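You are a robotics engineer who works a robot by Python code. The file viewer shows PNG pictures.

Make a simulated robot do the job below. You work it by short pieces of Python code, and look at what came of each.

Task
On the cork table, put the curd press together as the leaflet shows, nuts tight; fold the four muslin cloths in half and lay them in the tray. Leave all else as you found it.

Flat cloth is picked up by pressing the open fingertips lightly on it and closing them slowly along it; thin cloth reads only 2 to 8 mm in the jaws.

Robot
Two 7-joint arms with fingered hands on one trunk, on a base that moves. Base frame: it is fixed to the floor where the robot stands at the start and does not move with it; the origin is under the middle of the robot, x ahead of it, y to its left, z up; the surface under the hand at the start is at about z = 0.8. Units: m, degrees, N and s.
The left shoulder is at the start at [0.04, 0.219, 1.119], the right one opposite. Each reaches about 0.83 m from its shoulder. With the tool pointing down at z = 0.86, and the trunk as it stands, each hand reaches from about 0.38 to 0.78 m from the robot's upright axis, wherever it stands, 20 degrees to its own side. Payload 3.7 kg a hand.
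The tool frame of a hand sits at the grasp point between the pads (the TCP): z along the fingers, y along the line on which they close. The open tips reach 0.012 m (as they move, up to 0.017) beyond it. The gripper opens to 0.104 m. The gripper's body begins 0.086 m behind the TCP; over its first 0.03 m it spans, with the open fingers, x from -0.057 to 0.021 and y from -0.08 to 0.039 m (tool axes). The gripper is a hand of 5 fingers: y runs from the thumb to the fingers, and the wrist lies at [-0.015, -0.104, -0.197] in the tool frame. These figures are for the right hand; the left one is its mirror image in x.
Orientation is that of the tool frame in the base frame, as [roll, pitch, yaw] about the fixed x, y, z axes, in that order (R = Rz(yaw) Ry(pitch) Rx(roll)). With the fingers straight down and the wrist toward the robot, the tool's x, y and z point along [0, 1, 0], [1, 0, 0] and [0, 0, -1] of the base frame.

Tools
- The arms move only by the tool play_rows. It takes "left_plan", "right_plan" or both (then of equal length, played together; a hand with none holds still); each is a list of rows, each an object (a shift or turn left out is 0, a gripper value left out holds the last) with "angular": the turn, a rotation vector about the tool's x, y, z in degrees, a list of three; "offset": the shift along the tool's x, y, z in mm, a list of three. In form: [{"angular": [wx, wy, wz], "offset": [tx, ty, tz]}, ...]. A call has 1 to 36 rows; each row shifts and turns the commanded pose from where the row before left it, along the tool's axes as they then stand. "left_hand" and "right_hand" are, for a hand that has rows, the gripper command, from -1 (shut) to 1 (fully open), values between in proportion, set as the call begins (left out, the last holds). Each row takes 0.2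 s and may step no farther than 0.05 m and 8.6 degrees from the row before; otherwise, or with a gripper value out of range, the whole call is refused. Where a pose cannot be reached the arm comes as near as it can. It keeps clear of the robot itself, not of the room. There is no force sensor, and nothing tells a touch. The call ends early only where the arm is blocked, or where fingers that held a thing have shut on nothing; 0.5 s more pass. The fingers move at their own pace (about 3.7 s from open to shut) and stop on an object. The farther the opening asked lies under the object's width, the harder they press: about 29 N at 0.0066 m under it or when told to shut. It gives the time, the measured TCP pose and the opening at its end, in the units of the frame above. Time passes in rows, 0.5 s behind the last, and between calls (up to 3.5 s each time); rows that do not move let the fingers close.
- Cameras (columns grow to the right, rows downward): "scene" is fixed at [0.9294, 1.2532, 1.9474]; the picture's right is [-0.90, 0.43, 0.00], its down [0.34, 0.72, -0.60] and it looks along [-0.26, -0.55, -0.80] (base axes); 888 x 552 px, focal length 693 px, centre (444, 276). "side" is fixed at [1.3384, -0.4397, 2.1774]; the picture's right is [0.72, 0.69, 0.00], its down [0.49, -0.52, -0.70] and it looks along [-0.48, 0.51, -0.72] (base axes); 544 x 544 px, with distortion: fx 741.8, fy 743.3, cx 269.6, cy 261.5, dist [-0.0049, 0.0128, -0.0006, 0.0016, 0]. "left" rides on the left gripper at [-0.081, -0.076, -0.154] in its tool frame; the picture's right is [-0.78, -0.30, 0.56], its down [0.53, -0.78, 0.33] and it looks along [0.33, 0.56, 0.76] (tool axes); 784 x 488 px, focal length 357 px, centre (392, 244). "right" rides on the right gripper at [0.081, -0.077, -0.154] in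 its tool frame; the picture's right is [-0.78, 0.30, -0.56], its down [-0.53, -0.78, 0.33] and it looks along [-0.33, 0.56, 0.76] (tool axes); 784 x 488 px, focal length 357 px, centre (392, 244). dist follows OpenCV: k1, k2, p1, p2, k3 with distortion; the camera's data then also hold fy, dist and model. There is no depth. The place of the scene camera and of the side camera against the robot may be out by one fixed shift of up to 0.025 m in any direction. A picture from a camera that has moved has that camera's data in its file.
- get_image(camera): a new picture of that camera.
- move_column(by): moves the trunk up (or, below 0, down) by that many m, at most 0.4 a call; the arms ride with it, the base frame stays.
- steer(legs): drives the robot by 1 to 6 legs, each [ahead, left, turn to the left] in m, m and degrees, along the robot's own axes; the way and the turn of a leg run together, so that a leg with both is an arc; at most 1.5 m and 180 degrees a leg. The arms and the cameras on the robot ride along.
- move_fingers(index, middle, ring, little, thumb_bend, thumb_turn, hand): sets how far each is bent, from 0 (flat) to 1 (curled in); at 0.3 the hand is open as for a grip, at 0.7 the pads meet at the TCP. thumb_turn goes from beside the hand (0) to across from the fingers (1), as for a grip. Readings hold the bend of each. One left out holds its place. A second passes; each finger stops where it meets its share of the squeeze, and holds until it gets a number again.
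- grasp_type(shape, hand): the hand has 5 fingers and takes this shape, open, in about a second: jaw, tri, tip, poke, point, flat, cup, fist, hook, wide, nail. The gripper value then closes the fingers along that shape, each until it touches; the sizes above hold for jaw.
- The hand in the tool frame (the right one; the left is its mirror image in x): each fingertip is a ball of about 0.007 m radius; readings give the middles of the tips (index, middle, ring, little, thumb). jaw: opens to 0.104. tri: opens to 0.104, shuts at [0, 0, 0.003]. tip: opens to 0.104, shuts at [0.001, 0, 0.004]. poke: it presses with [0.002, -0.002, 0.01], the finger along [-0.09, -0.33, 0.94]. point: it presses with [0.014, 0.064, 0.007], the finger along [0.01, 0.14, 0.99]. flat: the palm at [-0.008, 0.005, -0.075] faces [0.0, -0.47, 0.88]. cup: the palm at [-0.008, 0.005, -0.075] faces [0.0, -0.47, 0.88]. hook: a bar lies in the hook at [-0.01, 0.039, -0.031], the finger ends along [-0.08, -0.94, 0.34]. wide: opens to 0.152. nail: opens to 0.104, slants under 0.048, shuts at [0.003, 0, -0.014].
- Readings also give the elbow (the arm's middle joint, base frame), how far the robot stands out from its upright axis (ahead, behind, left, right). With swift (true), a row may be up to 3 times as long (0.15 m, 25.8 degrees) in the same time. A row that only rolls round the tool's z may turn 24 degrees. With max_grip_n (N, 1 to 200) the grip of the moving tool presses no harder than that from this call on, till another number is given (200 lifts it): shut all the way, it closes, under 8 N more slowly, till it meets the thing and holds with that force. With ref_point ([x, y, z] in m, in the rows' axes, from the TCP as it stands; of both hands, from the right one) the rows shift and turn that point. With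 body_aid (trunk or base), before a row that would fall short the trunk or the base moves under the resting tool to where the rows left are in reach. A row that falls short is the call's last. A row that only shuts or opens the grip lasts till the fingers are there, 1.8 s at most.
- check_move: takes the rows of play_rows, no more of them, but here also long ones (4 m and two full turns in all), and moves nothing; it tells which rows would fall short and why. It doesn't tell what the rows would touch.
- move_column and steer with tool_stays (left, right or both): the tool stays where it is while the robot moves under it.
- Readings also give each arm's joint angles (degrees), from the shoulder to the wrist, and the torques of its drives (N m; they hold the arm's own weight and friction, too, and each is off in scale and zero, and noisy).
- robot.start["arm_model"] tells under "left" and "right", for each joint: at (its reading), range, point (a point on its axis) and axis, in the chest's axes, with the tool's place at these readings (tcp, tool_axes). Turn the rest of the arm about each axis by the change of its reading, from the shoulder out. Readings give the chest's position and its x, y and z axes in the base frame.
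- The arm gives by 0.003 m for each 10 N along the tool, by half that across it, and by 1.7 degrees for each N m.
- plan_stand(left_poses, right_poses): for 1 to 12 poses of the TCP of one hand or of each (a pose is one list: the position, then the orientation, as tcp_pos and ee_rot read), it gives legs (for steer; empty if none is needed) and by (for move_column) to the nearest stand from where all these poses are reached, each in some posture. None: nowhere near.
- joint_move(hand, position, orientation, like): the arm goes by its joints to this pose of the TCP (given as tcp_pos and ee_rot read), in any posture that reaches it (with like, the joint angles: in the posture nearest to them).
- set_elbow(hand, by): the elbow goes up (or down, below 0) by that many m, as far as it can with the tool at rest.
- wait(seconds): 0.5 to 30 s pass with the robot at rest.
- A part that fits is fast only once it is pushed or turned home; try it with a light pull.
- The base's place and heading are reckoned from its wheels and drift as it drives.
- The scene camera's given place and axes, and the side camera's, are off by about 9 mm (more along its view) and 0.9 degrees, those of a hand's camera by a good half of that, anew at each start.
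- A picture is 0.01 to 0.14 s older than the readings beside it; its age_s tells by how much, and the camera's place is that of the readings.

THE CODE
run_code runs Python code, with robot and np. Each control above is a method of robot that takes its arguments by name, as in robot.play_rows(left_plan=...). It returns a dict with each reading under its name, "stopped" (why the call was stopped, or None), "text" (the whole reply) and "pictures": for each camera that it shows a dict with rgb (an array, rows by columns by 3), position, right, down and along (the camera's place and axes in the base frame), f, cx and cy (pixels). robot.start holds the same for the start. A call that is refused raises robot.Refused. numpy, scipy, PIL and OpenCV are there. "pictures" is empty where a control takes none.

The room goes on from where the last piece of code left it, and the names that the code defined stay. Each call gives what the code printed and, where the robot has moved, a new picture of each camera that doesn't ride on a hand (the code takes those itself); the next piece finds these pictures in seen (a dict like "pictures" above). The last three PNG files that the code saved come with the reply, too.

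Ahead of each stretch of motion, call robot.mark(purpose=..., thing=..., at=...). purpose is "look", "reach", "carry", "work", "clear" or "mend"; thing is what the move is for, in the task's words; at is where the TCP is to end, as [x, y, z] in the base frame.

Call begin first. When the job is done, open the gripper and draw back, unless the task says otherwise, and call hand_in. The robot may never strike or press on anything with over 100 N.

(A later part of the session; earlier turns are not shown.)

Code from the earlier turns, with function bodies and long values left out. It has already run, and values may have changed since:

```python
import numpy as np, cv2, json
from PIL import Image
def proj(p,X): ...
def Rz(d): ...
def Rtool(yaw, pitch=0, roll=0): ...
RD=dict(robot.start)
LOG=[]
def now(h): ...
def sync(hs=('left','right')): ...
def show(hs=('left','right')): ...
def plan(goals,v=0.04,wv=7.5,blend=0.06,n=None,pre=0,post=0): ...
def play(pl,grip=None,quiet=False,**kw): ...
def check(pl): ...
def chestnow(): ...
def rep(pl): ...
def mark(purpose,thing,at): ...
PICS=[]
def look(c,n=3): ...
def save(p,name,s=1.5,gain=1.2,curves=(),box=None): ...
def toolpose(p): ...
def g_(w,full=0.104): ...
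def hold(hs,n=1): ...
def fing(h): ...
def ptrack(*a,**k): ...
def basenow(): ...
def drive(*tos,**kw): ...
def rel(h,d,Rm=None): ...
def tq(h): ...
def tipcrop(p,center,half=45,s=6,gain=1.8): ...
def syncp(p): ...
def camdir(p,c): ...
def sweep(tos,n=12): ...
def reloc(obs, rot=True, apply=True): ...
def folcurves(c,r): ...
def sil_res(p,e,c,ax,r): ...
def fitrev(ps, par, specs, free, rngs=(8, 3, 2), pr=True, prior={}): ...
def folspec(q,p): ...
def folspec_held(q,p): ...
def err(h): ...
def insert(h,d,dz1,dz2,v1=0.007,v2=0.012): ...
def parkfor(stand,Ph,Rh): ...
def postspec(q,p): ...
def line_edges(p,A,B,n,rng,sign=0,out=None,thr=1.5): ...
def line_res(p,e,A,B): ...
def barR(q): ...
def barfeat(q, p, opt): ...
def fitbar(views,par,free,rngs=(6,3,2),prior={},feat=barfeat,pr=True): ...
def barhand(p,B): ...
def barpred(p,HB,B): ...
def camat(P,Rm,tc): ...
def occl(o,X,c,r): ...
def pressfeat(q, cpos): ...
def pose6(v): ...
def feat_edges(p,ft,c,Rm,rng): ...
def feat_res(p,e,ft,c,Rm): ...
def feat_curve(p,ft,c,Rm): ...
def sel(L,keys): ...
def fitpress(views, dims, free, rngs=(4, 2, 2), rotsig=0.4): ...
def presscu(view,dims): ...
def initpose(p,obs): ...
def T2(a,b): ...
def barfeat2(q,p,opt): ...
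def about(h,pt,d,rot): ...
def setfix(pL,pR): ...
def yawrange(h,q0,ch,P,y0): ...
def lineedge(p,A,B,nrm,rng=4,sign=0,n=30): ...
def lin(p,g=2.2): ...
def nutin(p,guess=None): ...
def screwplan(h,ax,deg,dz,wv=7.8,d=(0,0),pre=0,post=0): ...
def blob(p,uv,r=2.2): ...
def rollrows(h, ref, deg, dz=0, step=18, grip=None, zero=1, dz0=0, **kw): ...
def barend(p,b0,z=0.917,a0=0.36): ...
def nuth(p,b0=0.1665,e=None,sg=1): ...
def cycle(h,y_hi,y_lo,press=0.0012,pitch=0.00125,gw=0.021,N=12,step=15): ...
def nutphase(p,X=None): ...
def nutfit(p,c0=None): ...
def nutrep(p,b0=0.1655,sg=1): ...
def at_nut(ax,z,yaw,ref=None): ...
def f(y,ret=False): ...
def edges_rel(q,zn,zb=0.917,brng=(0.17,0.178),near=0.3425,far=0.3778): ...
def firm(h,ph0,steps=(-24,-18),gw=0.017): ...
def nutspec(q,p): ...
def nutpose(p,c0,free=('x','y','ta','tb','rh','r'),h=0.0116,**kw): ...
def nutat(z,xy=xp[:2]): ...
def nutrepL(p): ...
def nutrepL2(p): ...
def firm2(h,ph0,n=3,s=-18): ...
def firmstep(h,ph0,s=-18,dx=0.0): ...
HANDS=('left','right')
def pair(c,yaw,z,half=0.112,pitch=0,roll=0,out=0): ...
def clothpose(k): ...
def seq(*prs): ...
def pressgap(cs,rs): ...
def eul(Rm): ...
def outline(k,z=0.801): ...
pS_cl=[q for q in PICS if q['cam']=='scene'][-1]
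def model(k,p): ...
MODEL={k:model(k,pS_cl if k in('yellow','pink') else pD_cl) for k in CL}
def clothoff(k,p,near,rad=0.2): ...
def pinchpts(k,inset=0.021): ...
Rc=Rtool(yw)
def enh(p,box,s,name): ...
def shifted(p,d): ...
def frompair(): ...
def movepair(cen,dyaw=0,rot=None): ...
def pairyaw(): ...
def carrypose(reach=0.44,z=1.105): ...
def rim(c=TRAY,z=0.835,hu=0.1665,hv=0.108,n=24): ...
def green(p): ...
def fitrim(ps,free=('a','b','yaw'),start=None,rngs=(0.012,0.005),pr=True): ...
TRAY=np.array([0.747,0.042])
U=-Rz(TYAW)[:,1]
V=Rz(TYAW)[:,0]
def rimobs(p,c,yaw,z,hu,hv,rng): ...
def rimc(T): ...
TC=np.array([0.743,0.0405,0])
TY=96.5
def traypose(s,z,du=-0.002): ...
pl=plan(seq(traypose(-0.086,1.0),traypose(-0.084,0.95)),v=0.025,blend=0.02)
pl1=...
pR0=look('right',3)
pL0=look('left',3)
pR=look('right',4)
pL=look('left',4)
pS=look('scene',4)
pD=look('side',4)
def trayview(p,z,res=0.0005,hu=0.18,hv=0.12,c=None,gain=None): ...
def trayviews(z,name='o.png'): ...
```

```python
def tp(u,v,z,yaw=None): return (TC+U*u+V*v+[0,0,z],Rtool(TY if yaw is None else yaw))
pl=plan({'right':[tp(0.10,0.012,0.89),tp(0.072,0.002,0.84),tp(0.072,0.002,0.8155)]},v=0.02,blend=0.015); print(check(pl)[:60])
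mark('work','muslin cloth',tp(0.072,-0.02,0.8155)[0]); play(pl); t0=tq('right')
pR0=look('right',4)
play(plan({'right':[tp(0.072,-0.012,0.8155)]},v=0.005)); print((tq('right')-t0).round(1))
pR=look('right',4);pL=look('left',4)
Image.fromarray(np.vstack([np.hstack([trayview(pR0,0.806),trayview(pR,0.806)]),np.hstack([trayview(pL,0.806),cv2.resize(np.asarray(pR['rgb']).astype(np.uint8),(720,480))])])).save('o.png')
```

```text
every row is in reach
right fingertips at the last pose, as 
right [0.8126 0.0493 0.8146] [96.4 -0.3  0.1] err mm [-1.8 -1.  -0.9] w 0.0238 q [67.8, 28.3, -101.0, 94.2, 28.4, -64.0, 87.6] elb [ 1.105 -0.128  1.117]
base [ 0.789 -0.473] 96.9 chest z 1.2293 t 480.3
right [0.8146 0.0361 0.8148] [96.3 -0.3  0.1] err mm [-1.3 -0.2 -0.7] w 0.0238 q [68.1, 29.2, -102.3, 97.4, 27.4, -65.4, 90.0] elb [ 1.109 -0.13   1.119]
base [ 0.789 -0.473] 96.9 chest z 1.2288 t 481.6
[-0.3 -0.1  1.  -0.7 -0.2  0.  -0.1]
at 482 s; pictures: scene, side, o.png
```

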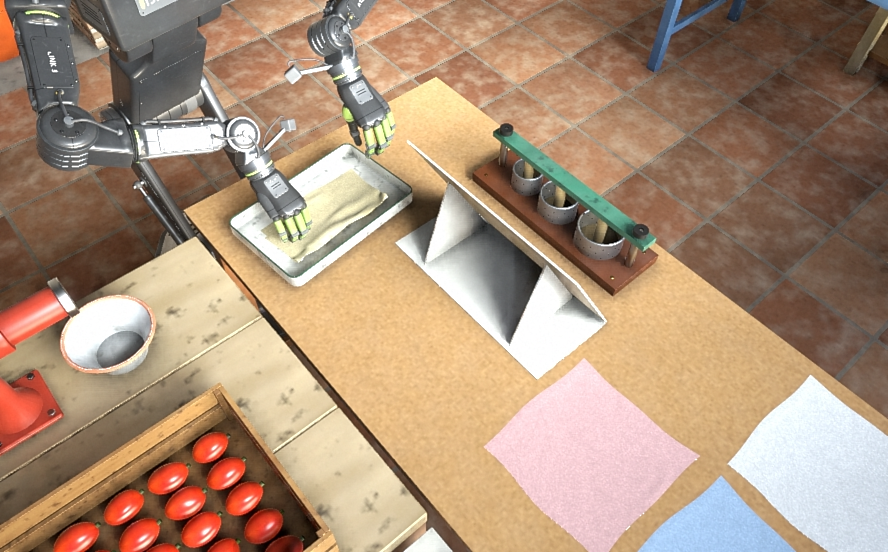

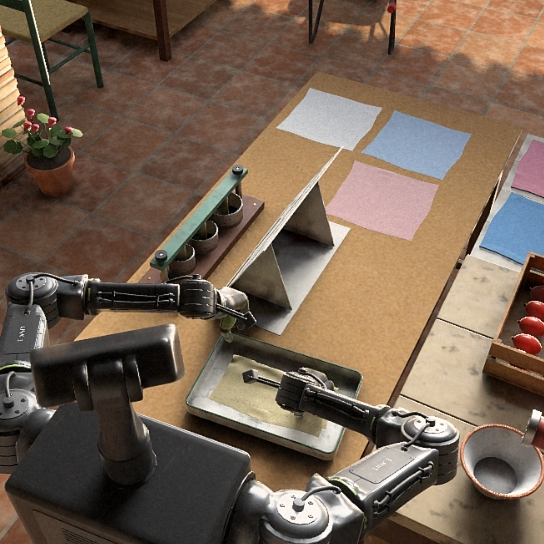

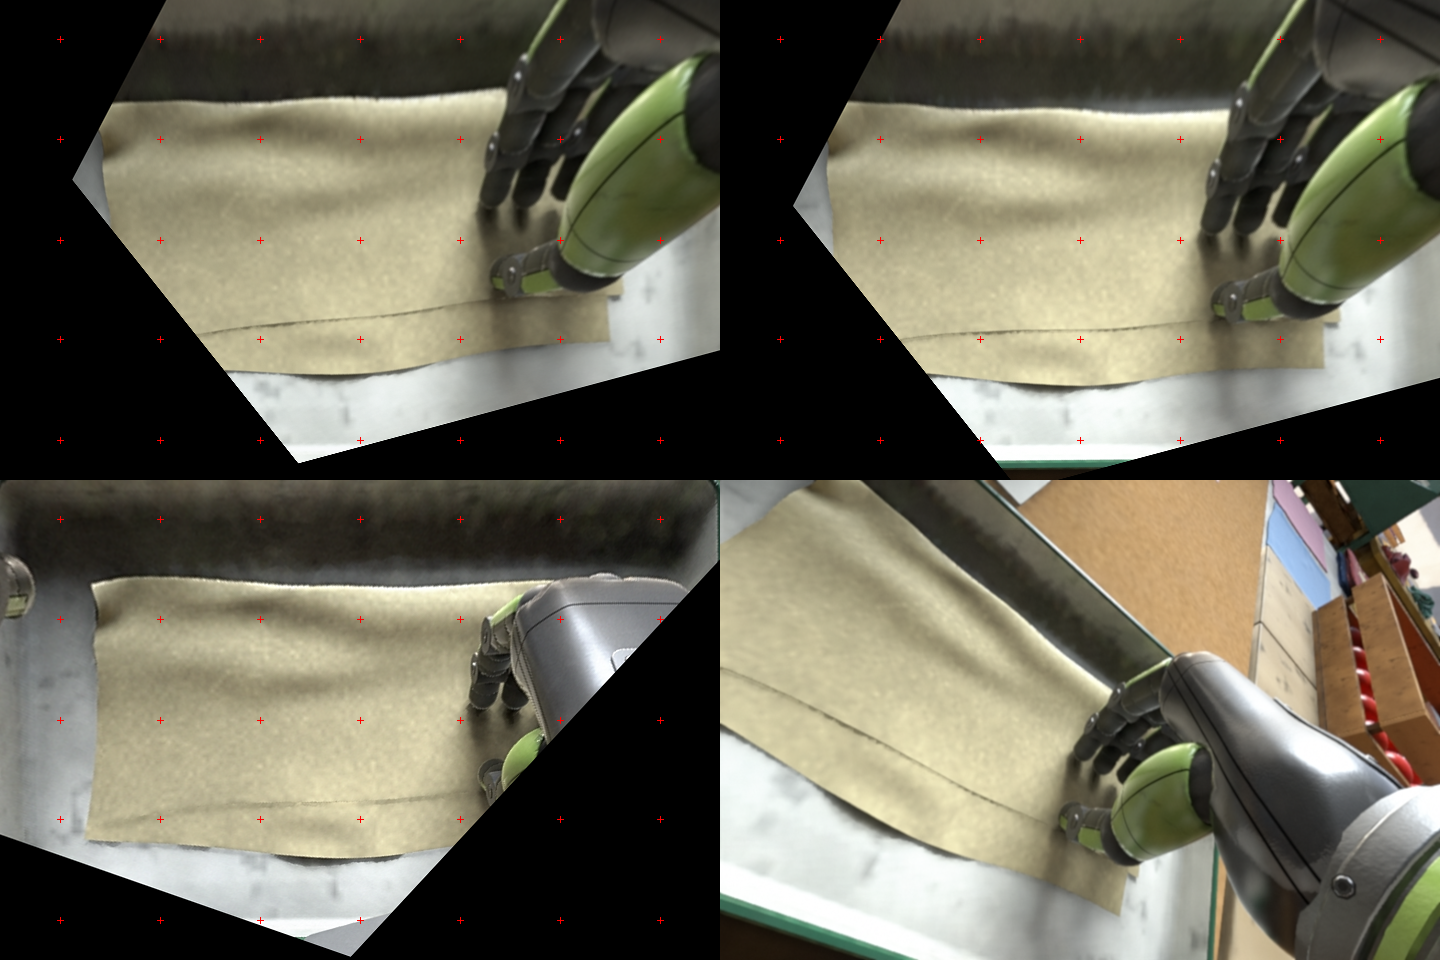

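```python
def emptypose(reach=0.46,z=0.995,half=0.112):
    b=basenow(); return pair(b[:2]+Rz(b[2])[:2,0]*reach,b[2],z,half)
ep=emptypose()
pl=plan({'right':[rel('right',[0,0,0.03]),(tp(0.112,-0.02,0.90)[0],ep['right'][1]),ep['right']],'left':[ep['left']]},v=0.03,blend=0.02); print(check(pl)[:60])
mark('clear','muslin cloth',ep['right'][0]); play(pl,grip={'left':g_(0.05),'right':g_(0.05)})
pL=look('left',4);pR=look('right',4);pS=look('scene',4);pD=look('side',4); trayviews(0.806)
cW,yW=clothpose('white'); STW=(-0.085,cW[1],yW); print(cW,yW)
back=[(0.30,-0.57,90),(-0.14,-0.12,0),STW]; o=sweep(back)
mark('reach','muslin cloth',(0.375,0.955,0.995)); drive(*back)
pL=look('left',4);pR=look('right',4)
save(pR,'r.png',1.2,curves=[np.vstack(MODEL[k]) for k in('white','blue','pink')]);save(pL,'l.png',1.2,curves=[np.vstack(MODEL[k]) for k in('white','blue','pink')])
```

```text
every row is in reach
left fingertips at the last pose, as n
right [ 0.8442 -0.0028  0.9941] [96.6 -0.1 -0.1] err mm [-0.7 -0.  -0.9] w 0.049 q [86.2, 40.4, -93.5, 122.3, 47.3, -82.7, 85.9] elb [ 1.163 -0.134  1.213]
left [ 0.6227 -0.0283  0.994 ] [96.6 -0.  -0.1] err mm [ 0.2  1.2 -1. ] w 0.0504 q [79.5, 41.8, -85.9, 122.8, 45.2, -85.6, 81.4] elb [ 0.344 -0.237  1.187]
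base [ 0.789 -0.473] 96.9 chest z 1.2301 t 483.9
[0.40825 1.0655 ] 1.1980260865097048
sweep: leaflet clr 0.141 leg clr 0.165 max a 0.789
legs [[-0.0678, 0.4939, -6.87], [0.0079, 0.699, -90.0], [0.0674, 1.1849, 1.2]]
left [0.5081 1.1351 0.9942] [-3.7 -0.1  0.2] err mm [0. 0. 0.] w 0.0504 q [79.6, 41.6, -85.9, 122.6, 45.4, -86.1, 81.5] elb [0.354 1.447 1.187]
right [0.4921 0.9126 0.9935] [-3.5 -0.1  0.1] err mm [0. 0. 0.] w 0.049 q [86.1, 40.6, -93.4, 122.4, 47.3, -82.2, 85.4] elb [0.305 0.623 1.212]
base [0.041 1.051] -3.6 chest z 1.23 t 497.4
at 497 s; pictures: scene, side, o.png, r.png, l.png
```

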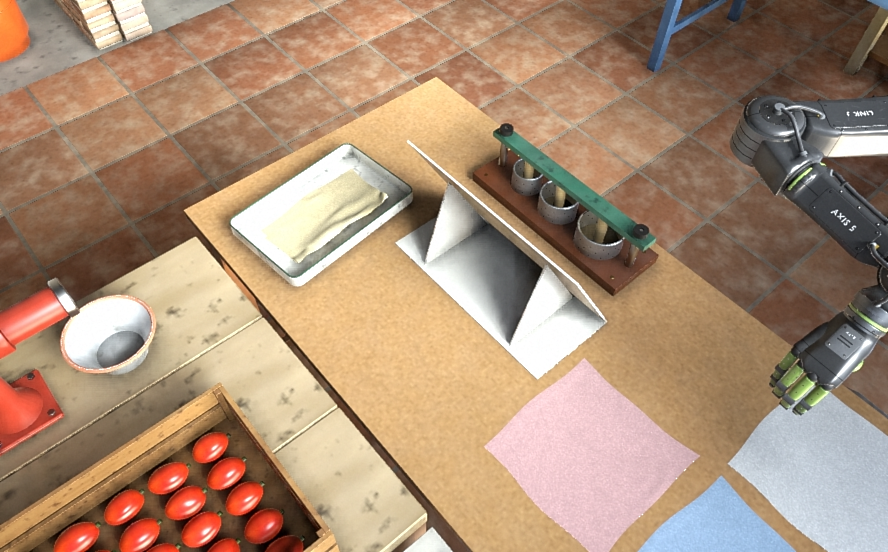

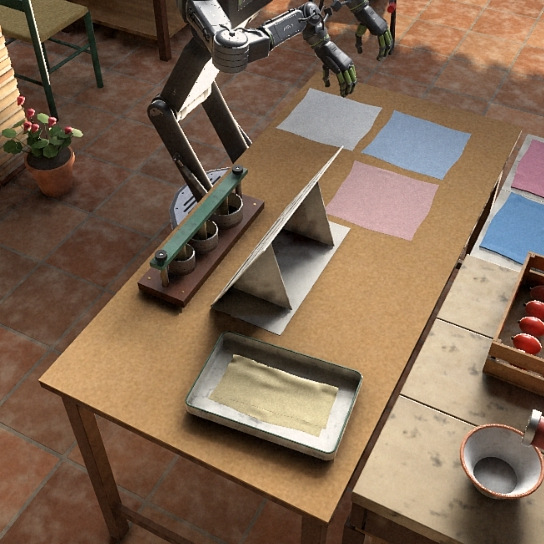

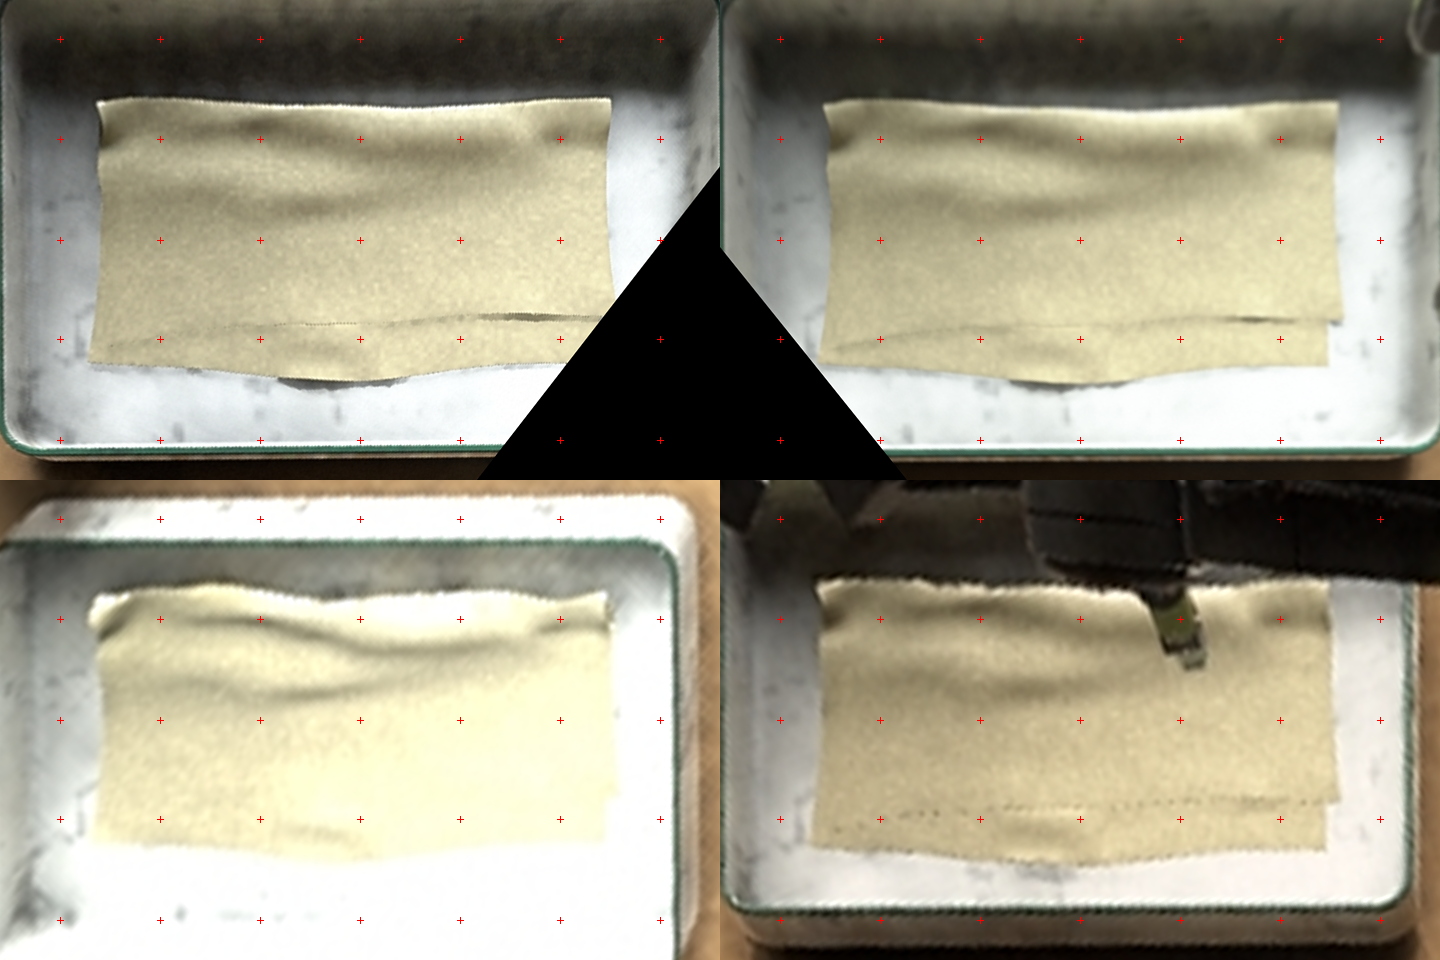

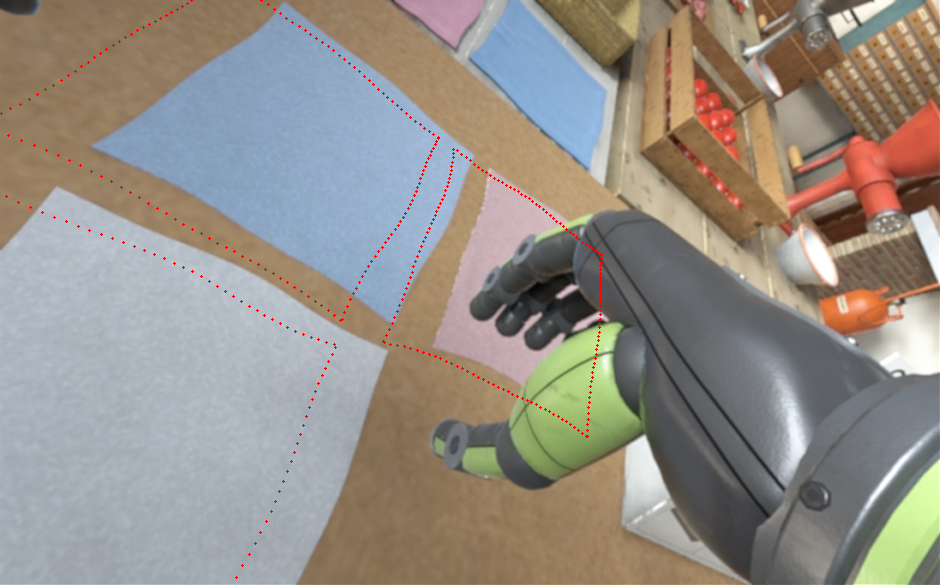

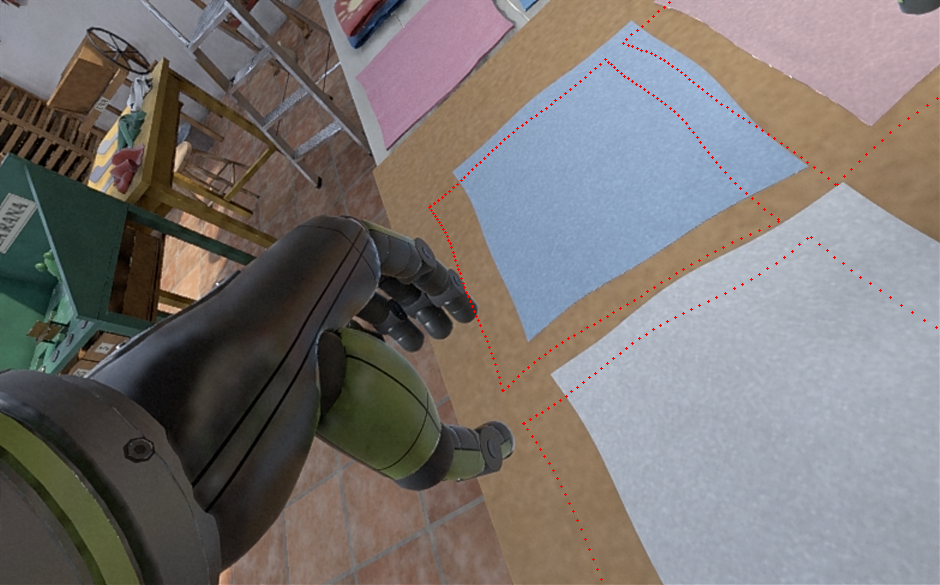

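```python
def corner(k,n):
    e=MODEL[k]; i={'nr':0,'nl':1,'fl':2,'fr':3}[n]; return (e[i][0]+e[i-1][-1])/2
reloc([(pR,corner('white','fr'),(322.5,292.5)),(pR,corner('blue','nr'),(325.8,269.2)),(pR,corner('white','fl'),(46.7,155)),(pR,corner('blue','nl'),(76.7,121.7)),(pR,corner('pink','nl'),(360.8,288.3)),(pR,corner('blue','fr'),(391.7,135.8)),
       (pL,corner('white','fl'),(459.2,312.5)),(pL,corner('blue','nl'),(440,285)),(pL,corner('white','fr'),(702.5,152.5)),(pL,corner('blue','nr'),(673.3,138.3)),(pL,corner('blue','fl'),(378.3,145.8))])
sync();syncp(pR);syncp(pL);show()
pS=look('scene',6); d_=np.abs(np.asarray(pS['rgb'],float)-np.asarray(pS_cl['rgb'],float)).mean(2); Image.fromarray(np.clip(d_*4,0,255).astype(np.uint8)).save('d.png')
for k in ('white','blue'):
    c,yw=clothpose(k); ch=chestnow(); print(k)
    for h in HANDS: ptrack(h,RD[h+'_joint angles'],ch,[pair(c,yw,0.87,0.108)[h],pair(c,yw,0.811,0.108)[h],pair(c,yw,0.97,0.108)[h]])
```

```text
reloc [-7.07 42.61  1.15] res px [ 0.6 -2.2  1.5  0.7 -1.9 -4.  -5.9 -2.8 -2.1 -0.5  3.8 -8.8  0.3 -0.9
  1.3  1.2  5.4 -1.5  7.3  0.  -1.3 -3.8]
left [0.4843 1.1777 0.9942] [-2.6 -0.1  0.2] err mm [ 0.2  0.  -0.1] w 0.0504 q [79.6, 41.6, -85.9, 122.6, 45.4, -86.1, 81.5] elb [0.324 1.486 1.187]
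right [0.4728 0.955  0.9935] [-2.4 -0.1  0.1] err mm [-0.   0.  -0.5] w 0.049 q [86.1, 40.6, -93.4, 122.4, 47.3, -82.2, 85.4] elb [0.292 0.661 1.212]
base [0.019 1.085] -2.5 chest z 1.23 t 497.4
white
    q [ 63.  40. -98. 128.  21. -88.  98.] err 0.0 margin 16 j 4 clr 0.505 elb [0.31 1.48 1.11]
    q [  57.   38. -102.  120.   13.  -82.  101.] err 0.0 margin 17 j 4 clr 0.492 elb [0.3  1.47 1.09]
    q [ 74.  41. -88. 136.  38. -98.  96.] err 0.0 margin 8 j 4 clr 0.495 elb [0.32 1.48 1.16]
    q [  71.   41. -105.  126.   23.  -78.   95.] err 0.0 margin 18 j 4 clr 0.283 elb [0.28 0.66 1.14]
    q [  64.   39. -108.  118.   15.  -72.   97.] err 0.0 margin 19 j 4 clr 0.284 elb [0.27 0.67 1.11]
    q [ 82.  43. -97. 134.  40. -85.  91.] err 0.0 margin 10 j 4 clr 0.285 elb [0.28 0.65 1.19]
blue
    q [ 72.  16. -88.  52.  50. -50.  51.] err 0.0 margin 26 j 4 clr 0.446 elb [0.37 1.36 1.14]
    q [ 67.  11. -89.  41.  49. -42.  49.] err 0.0 margin 34 j 2 clr 0.446 elb [0.36 1.33 1.11]
    q [ 81.  20. -85.  61.  55. -61.  50.] err 0.0 margin 36 j 2 clr 0.446 elb [0.38 1.38 1.18]
    q [ 75.  12. -95.  47.  55. -47.  51.] err 0.0 margin 26 j 4 clr 0.251 elb [0.35 0.8  1.15]
    q [ 69.   6. -95.  35.  55. -39.  47.] err 0.0 margin 29 j 2 clr 0.252 elb [0.34 0.83 1.12]
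    q [ 84.  16. -92.  57.  60. -57.  50.] err 0.0 margin 31 j 2 clr 0.253 elb [0.35 0.78 1.2 ]
at 497 s; pictures: d.png
```

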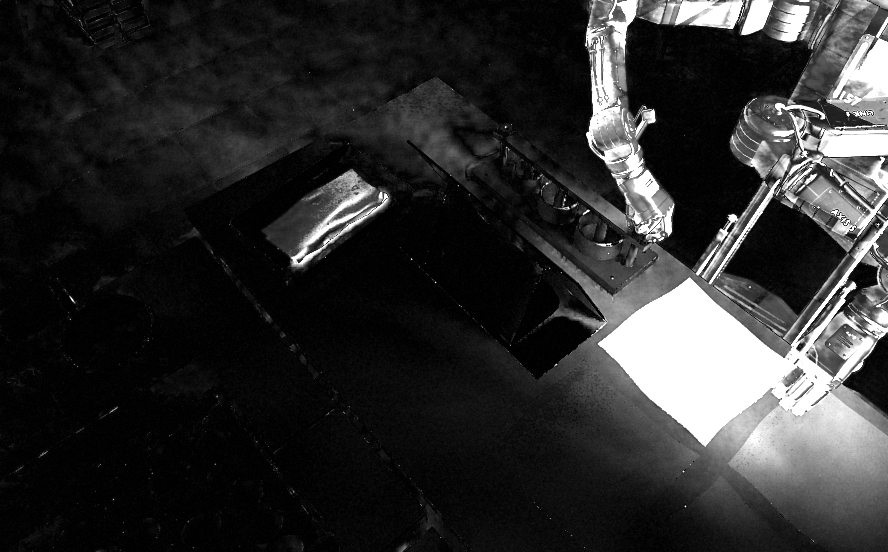

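```python
def hover(k,z=0.875,inset=0.022,gw=0.045,v=0.03,off=None):
    global Rc,yw
    c,yw=clothpose(k); Rc=Rtool(yw); pp=pinchpts(k,inset)
    pl=plan({h:[(pp[h]+[0,0,z],Rc)] for h in HANDS},v=v); print(check(pl)[:60])
    mark('reach','muslin cloth',pp['right']+[0,0,0.811]); play(pl,grip={h:g_(gw) for h in HANDS},max_grip_n=12)
    pR=look('right',4);pL=look('left',4);syncp(pR);syncp(pL)
    d={'right':clothoff(k,pR,now('right')[0]),'left':clothoff(k,pL,now('left')[0])}
    Image.fromarray(np.hstack([save(pL,None,0.9,curves=[np.vstack(MODEL[k])+d['left']]),save(pR,None,0.9,curves=[np.vstack(MODEL[k])+d['right']])])).save('c.png')
    return pp,d,pL,pR
pp,dd,pL,pR=hover('white')
# check of the method on the yellow touch-down pictures
for q in PICS:
    if q['cam'] in HANDS and 428<q['rd']['clock']<430: clothoff('yellow',q,toolpose(q)[0])
```

```text
every row is in reach
left fingertips at the last pose, as n
left [0.4069 1.173  0.8747] [1.1 0.1 0. ] err mm [-0.2 -0.  -0.3] w 0.0454 q [62.6, 39.4, -96.9, 128.3, 21.2, -89.2, 97.6] elb [0.305 1.477 1.11 ]
right [0.4109 0.9559 0.8752] [ 1.   0.1 -0.3] err mm [0.2 0.6 0.2] w 0.045 q [70.9, 41.7, -104.4, 126.6, 23.8, -78.2, 94.2] elb [0.272 0.657 1.144]
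base [0.019 1.085] -2.5 chest z 1.2303 t 499.3
white right offset mm [-4.   0.2] inliers a/b 24 32 of 56
white left offset mm [-1.8  0.3] inliers a/b 25 30 of 57
yellow right offset mm [-11.4  -6.1] inliers a/b 21 20 of 46
yellow left offset mm [-8.8 -3.3] inliers a/b 21 19 of 49
at 499 s; pictures: scene, side, c.png
```

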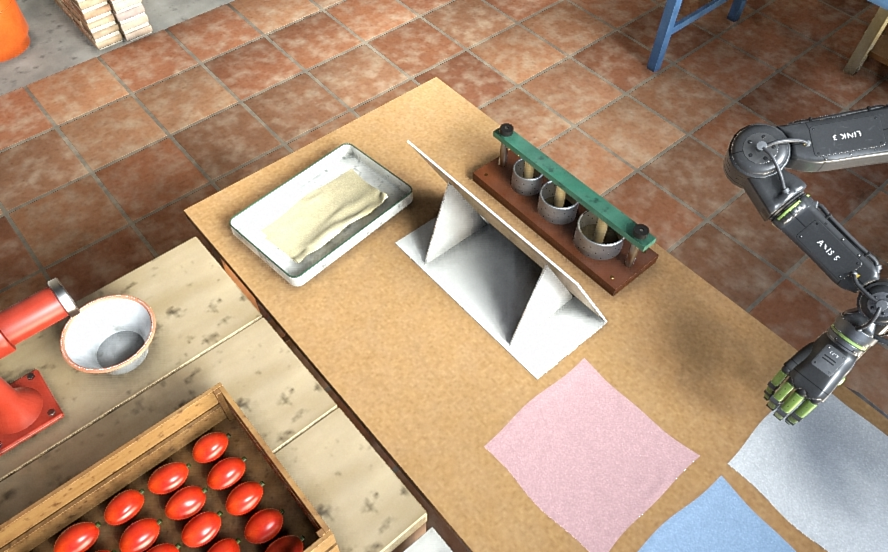

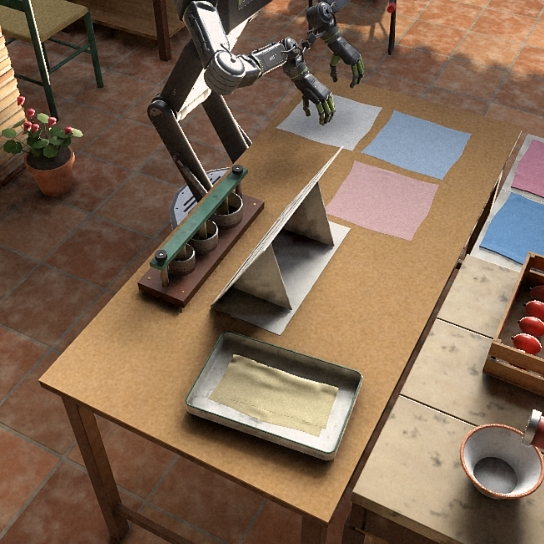

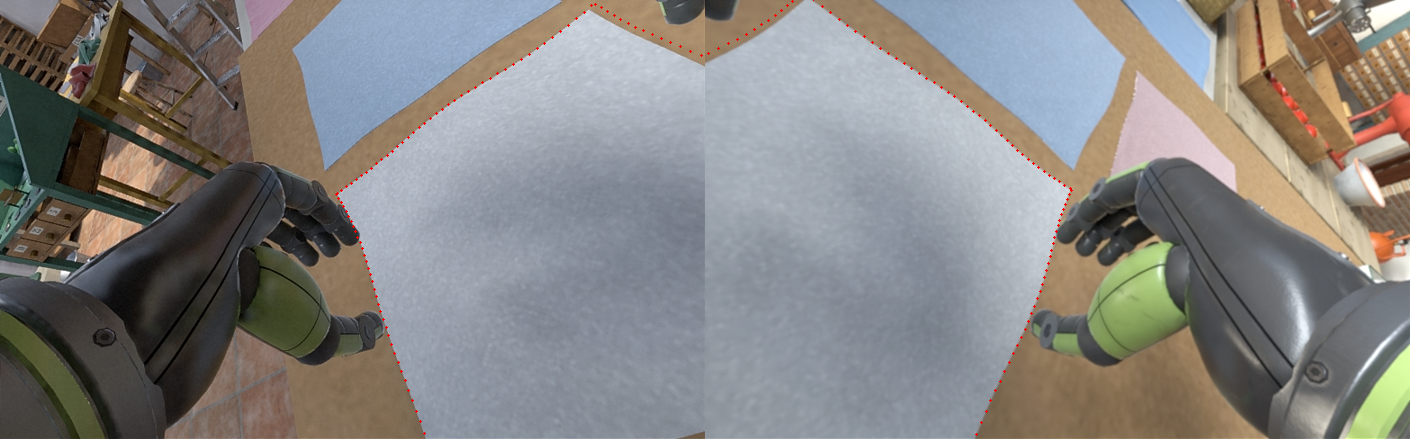

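```python
def two(pL,pR,half=110,s=3): return np.hstack([tipcrop(pL,(420,305),half,s,1.3),tipcrop(pR,(364,305),half,s,1.3)])
def touchdown(pp,dd,zp,da=0.0015):
    PG={h:pp[h]+dd[h]+[da,0,0] for h in HANDS}
    play(plan({h:[(PG[h]+[0,0,0.835],Rc),(PG[h]+[0,0,zp[h]],Rc)] for h in HANDS},v=0.014,blend=0.008)); return PG
PG=touchdown(pp,dd,{'right':0.8106,'left':0.8112})
pR0=look('right',3);pL0=look('left',3)
mark('work','muslin cloth',PG['right']+[0,0,0.811])
play(hold(HANDS,1),grip={h:g_(0.018) for h in HANDS})
for h in HANDS: fing(h)
pR=look('right',4);pL=look('left',4)
Image.fromarray(np.vstack([two(pL0,pR0),two(pL,pR)])).save('c.png')
```

```text
left [0.4076 1.1739 0.8114] [1.  0.1 0.1] err mm [0.8 0.5 0.2] w 0.0454 q [56.8, 37.9, -101.2, 120.0, 13.0, -82.2, 99.7] elb [0.294 1.471 1.084]
right [0.4078 0.9556 0.8105] [ 1.2 -0.1  0.1] err mm [-0.4  0.  -0.1] w 0.045 q [63.8, 39.7, -107.9, 118.9, 14.8, -72.2, 97.1] elb [0.266 0.666 1.112]
base [0.019 1.085] -2.5 chest z 1.23 t 501.1
left [0.4075 1.1739 0.8118] [1.  0.1 0.1] err mm [0.7 0.5 0.6] w 0.0191 q [56.8, 37.9, -101.2, 120.1, 13.1, -82.3, 99.6] elb [0.294 1.471 1.084]
right [0.4078 0.9558 0.8109] [ 1.2 -0.   0.2] err mm [-0.4  0.2  0.3] w 0.0158 q [63.8, 39.7, -107.9, 119.0, 14.8, -72.3, 97.1] elb [0.266 0.666 1.112]
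base [0.019 1.085] -2.5 chest z 1.23 t 502.4
0.0191 [0.64, 0.64, 0.63, 0.63, 0.63, 1.0] [[-0.0058, 0.0144, 0.0049], [0.0104, 0.0158, 0.0028], [0.0272, 0.0167, 0.0011], [0.043, 0.0188, -0.0114], [-0.0002, -0.0157, 0.0016]]
0.0158 [0.64, 0.63, 0.63, 0.63, 0.64, 1.0] [[0.0058, 0.0149, 0.0038], [-0.0112, 0.0155, 0.0037], [-0.0276, 0.0168, -0.0001], [-0.0432, 0.0177, -0.0112], [-0.0005, -0.0153, 0.0039]]
at 502 s; pictures: scene, side, c.png
```

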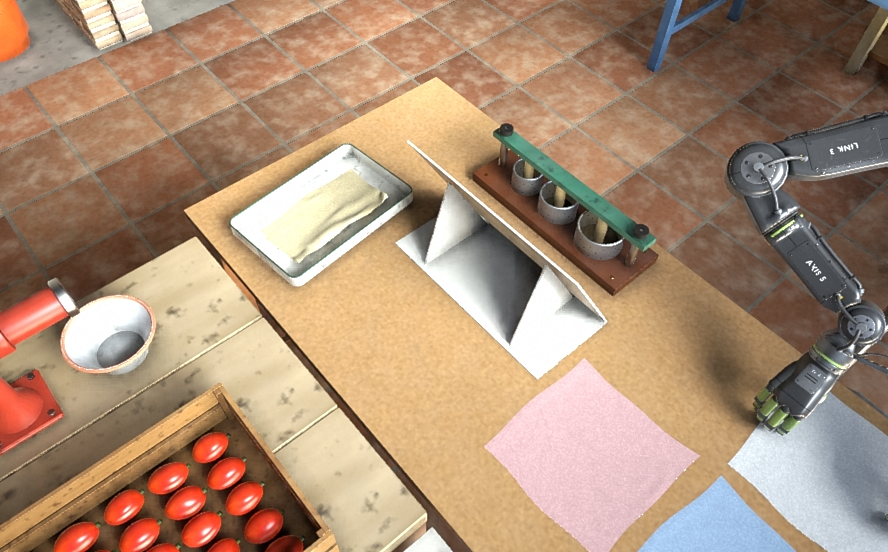

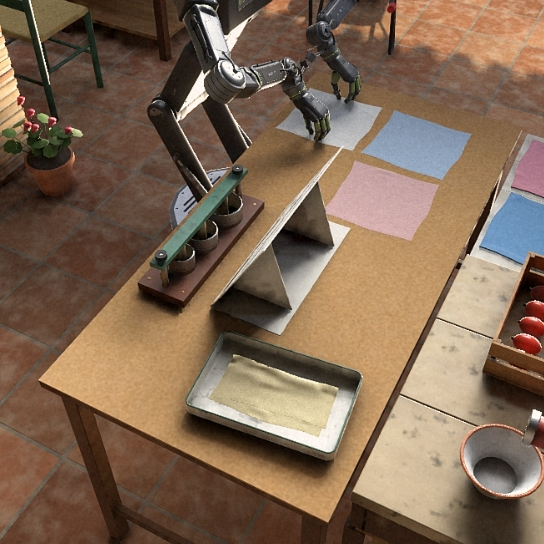

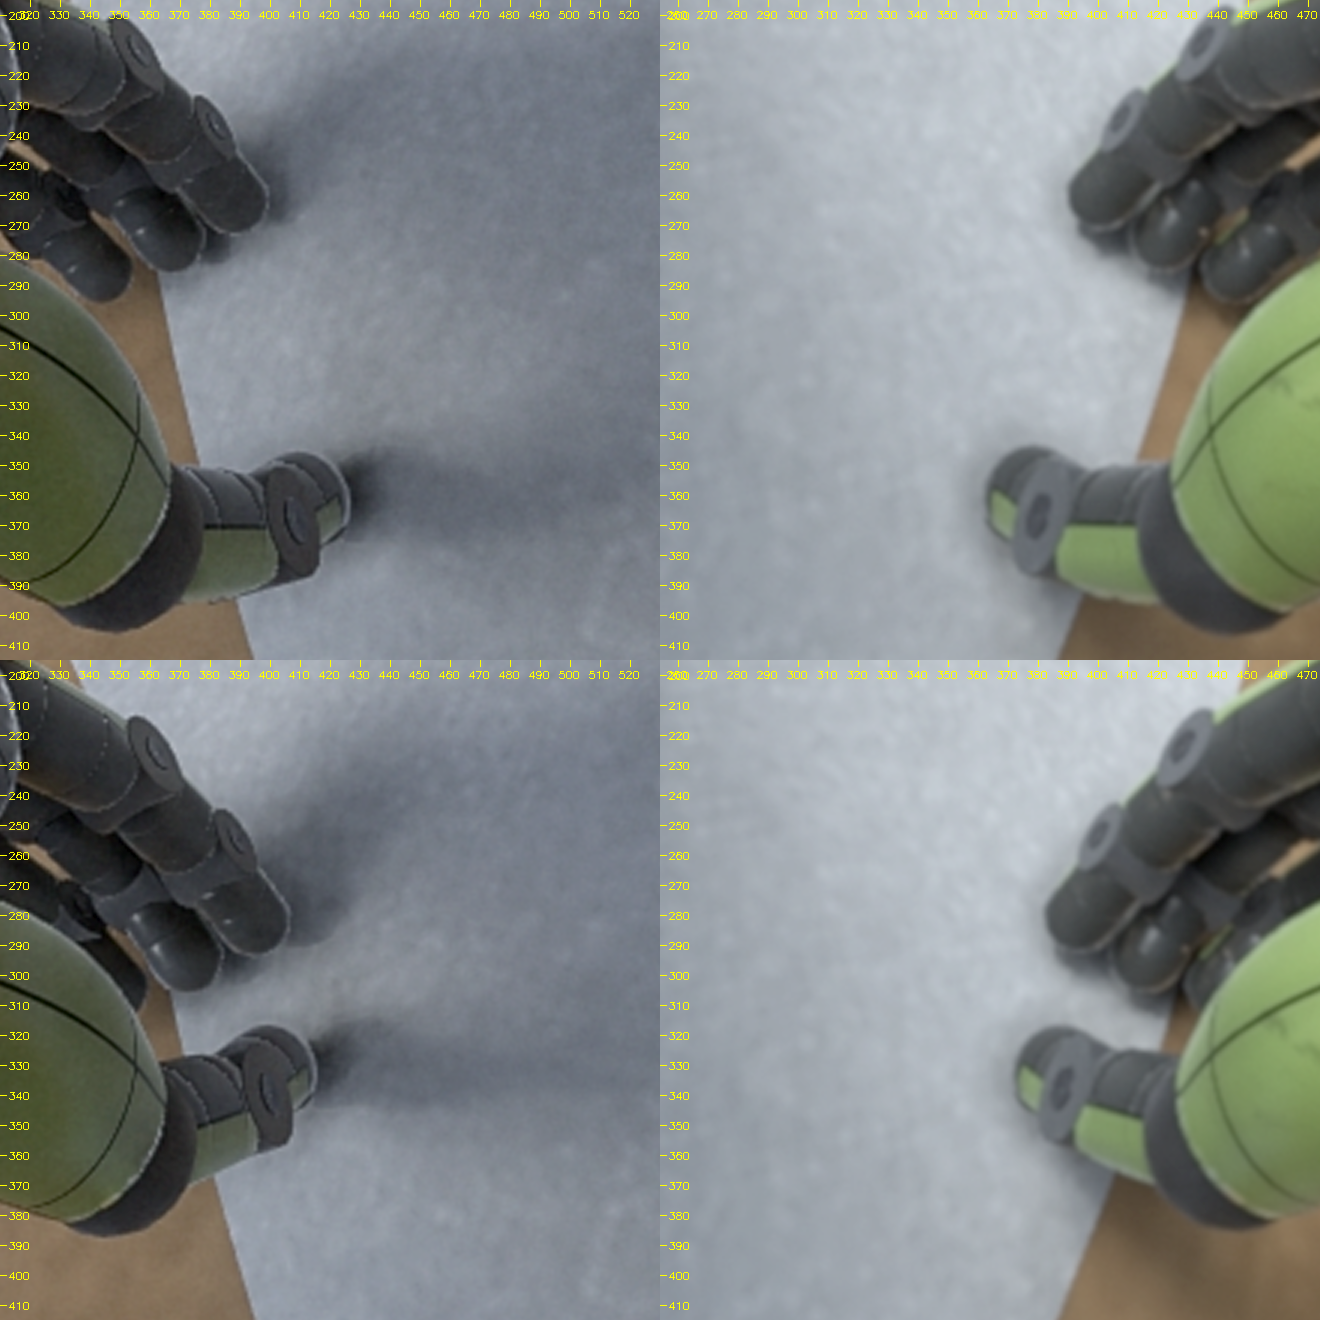

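```python
for q in (pL0,pL,pR0,pR): clothoff('white',q,toolpose(q)[0])
def dimg(a,b,g=5): return np.clip(128+g*(np.asarray(b['rgb'],float)-np.asarray(a['rgb'],float)).mean(2),0,255).astype(np.uint8)
Image.fromarray(np.hstack([dimg(pL0,pL),dimg(pR0,pR)])).save('d.png')
for h in HANDS: print(h,[(round(l['clock'],1),l[h+'_joint torques'][:4]) for l in LOG[-3:]])
```

```text
white left offset mm [-3.6  0.2] inliers a/b 24 20 of 49
white left offset mm [-3.5  0.1] inliers a/b 22 20 of 49
white right offset mm [-5.8  0.8] inliers a/b 23 19 of 48
white right offset mm [-5.9  0.9] inliers a/b 23 22 of 48
left [(499.3, [11.31, 0.97, 5.78, 3.28]), (501.1, [10.81, 1.22, 6.29, 3.78]), (502.4, [11.06, 1.02, 5.16, 3.58])]
right [(499.3, [11.06, 0.81, 5.53, 2.1]), (501.1, [10.56, 1.44, 5.3, 3.34]), (502.4, [10.18, 1.69, 5.63, 2.71])]
at 502 s; pictures: d.png
```

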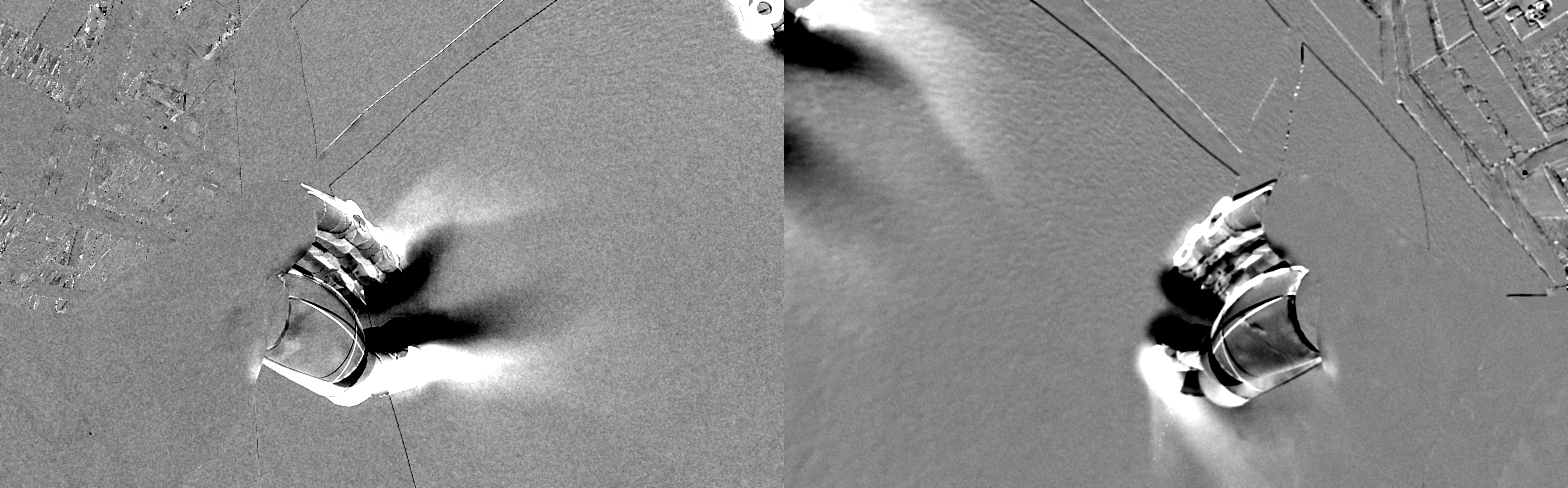

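```python
mark('mend','muslin cloth',PG['right']+[0,0,0.809])
play(hold(HANDS,1),grip={h:g_(0.05) for h in HANDS},quiet=True)
def zerr(h,n=1): return err(h)[2]
E0={h:-0.2 for h in HANDS}
for i in range(3):
    dz={h:(-0.0015 if i==0 else -0.001 if zerr(h)-E0[h]<0.8 else 0) for h in HANDS}
    if not any(dz.values()): break
    T0={h:tq(h) for h in HANDS}
    play(plan({h:[rel(h,[0,0,dz[h]])] for h in HANDS}),quiet=True)
    print({h:(now(h)[0][2].round(4),err(h).round(1).tolist(),(tq(h)-T0[h]).round(1)[:4].tolist()) for h in HANDS})
pR0=look('right',3);pL0=look('left',3)
play(hold(HANDS,1),grip={h:g_(0.02) for h in HANDS})
for h in HANDS: fing(h)
pR=look('right',4);pL=look('left',4)
for q in (pL,pR): clothoff('white',q,toolpose(q)[0])
Image.fromarray(np.vstack([two(pL0,pR0),two(pL,pR)])).save('c.png')
```

```text
{'left': (np.float64(0.8103), [0.6, 0.4, 0.6], [-0.6, -0.7, -0.4, -0.2]), 'right': (np.float64(0.8101), [0.3, 0.5, 1.0], [-0.7, 0.0, -0.4, -0.7])}
clock: 505.4
left_tcp_pos: [0.0652, 1.2052, 0.8103]
left_ee_rot: [179.9, -0.1, 106.9]
left_grip_width: 0.018
left_shape: jaw
left_bend: [0.64, 0.63, 0.62, 0.62, 0.63, 1.0]
left_fingertips: [[-0.0064, 0.0152, 0.0034], [0.0109, 0.0174, 0.005], [0.0271, 0.018, 0.0009], [0.0432, 0.02, -0.0122], [-0.0005, -0.0166, 0.0028]]
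left_joint angles: [57.5, 37.6, -102.3, 119.8, 13.2, -81.9, 100.5]
left_joint torques: [11.05, 1.66, 5.8, 3.33, -0.73, -0.19, 0.04]
left_elbow: [-0.1221, 1.46, 1.0858]
right_tcp_pos: [0.1258, 0.9957, 0.809]
right_ee_rot: [-179.9, -0.1, 107.1]
right_grip_width: 0.0162
right_shape:
STOPPED stopped in row 1 (left hand): the held thing left the tool; the commanded pose is now the measured one
left [0.4072 1.1736 0.8103] [1.  0.1 0.1] err mm [0. 0. 0.] w 0.018 q [57.5, 37.6, -102.3, 119.8, 13.2, -81.9, 100.5] elb [0.297 1.47  1.086]
right [0.4082 0.9556 0.809 ] [ 1.2 -0.1  0.1] err mm [0. 0. 0.] w 0.0162 q [63.6, 39.6, -108.0, 118.6, 14.6, -72.0, 97.1] elb [0.266 0.666 1.111]
base [0.019 1.085] -2.5 chest z 1.2303 t 505.4
0.018 [0.64, 0.63, 0.62, 0.62, 0.63, 1.0] [[-0.0064, 0.0152, 0.0034], [0.0109, 0.0174, 0.005], [0.0271, 0.018, 0.0009], [0.0432, 0.02, -0.0122], [-0.0005, -0.0166, 0.0028]]
0.0162 [0.7, 0.67, 0.67, 0.68, 0.65, 1.0] [[0.0048, 0.0092, 0.0023], [-0.0115, 0.0122, 0.0016], [-0.0269, 0.0115, 0.0016], [-0.0427, 0.0134, -0.0126], [0.0018, -0.0044, -0.0006]]
white left offset mm [-15.3  -2.2] inliers a/b 25 18 of 47
white right offset mm [-16.2   1.4] inliers a/b 23 11 of 40
at 506 s; pictures: scene, side, c.png
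```

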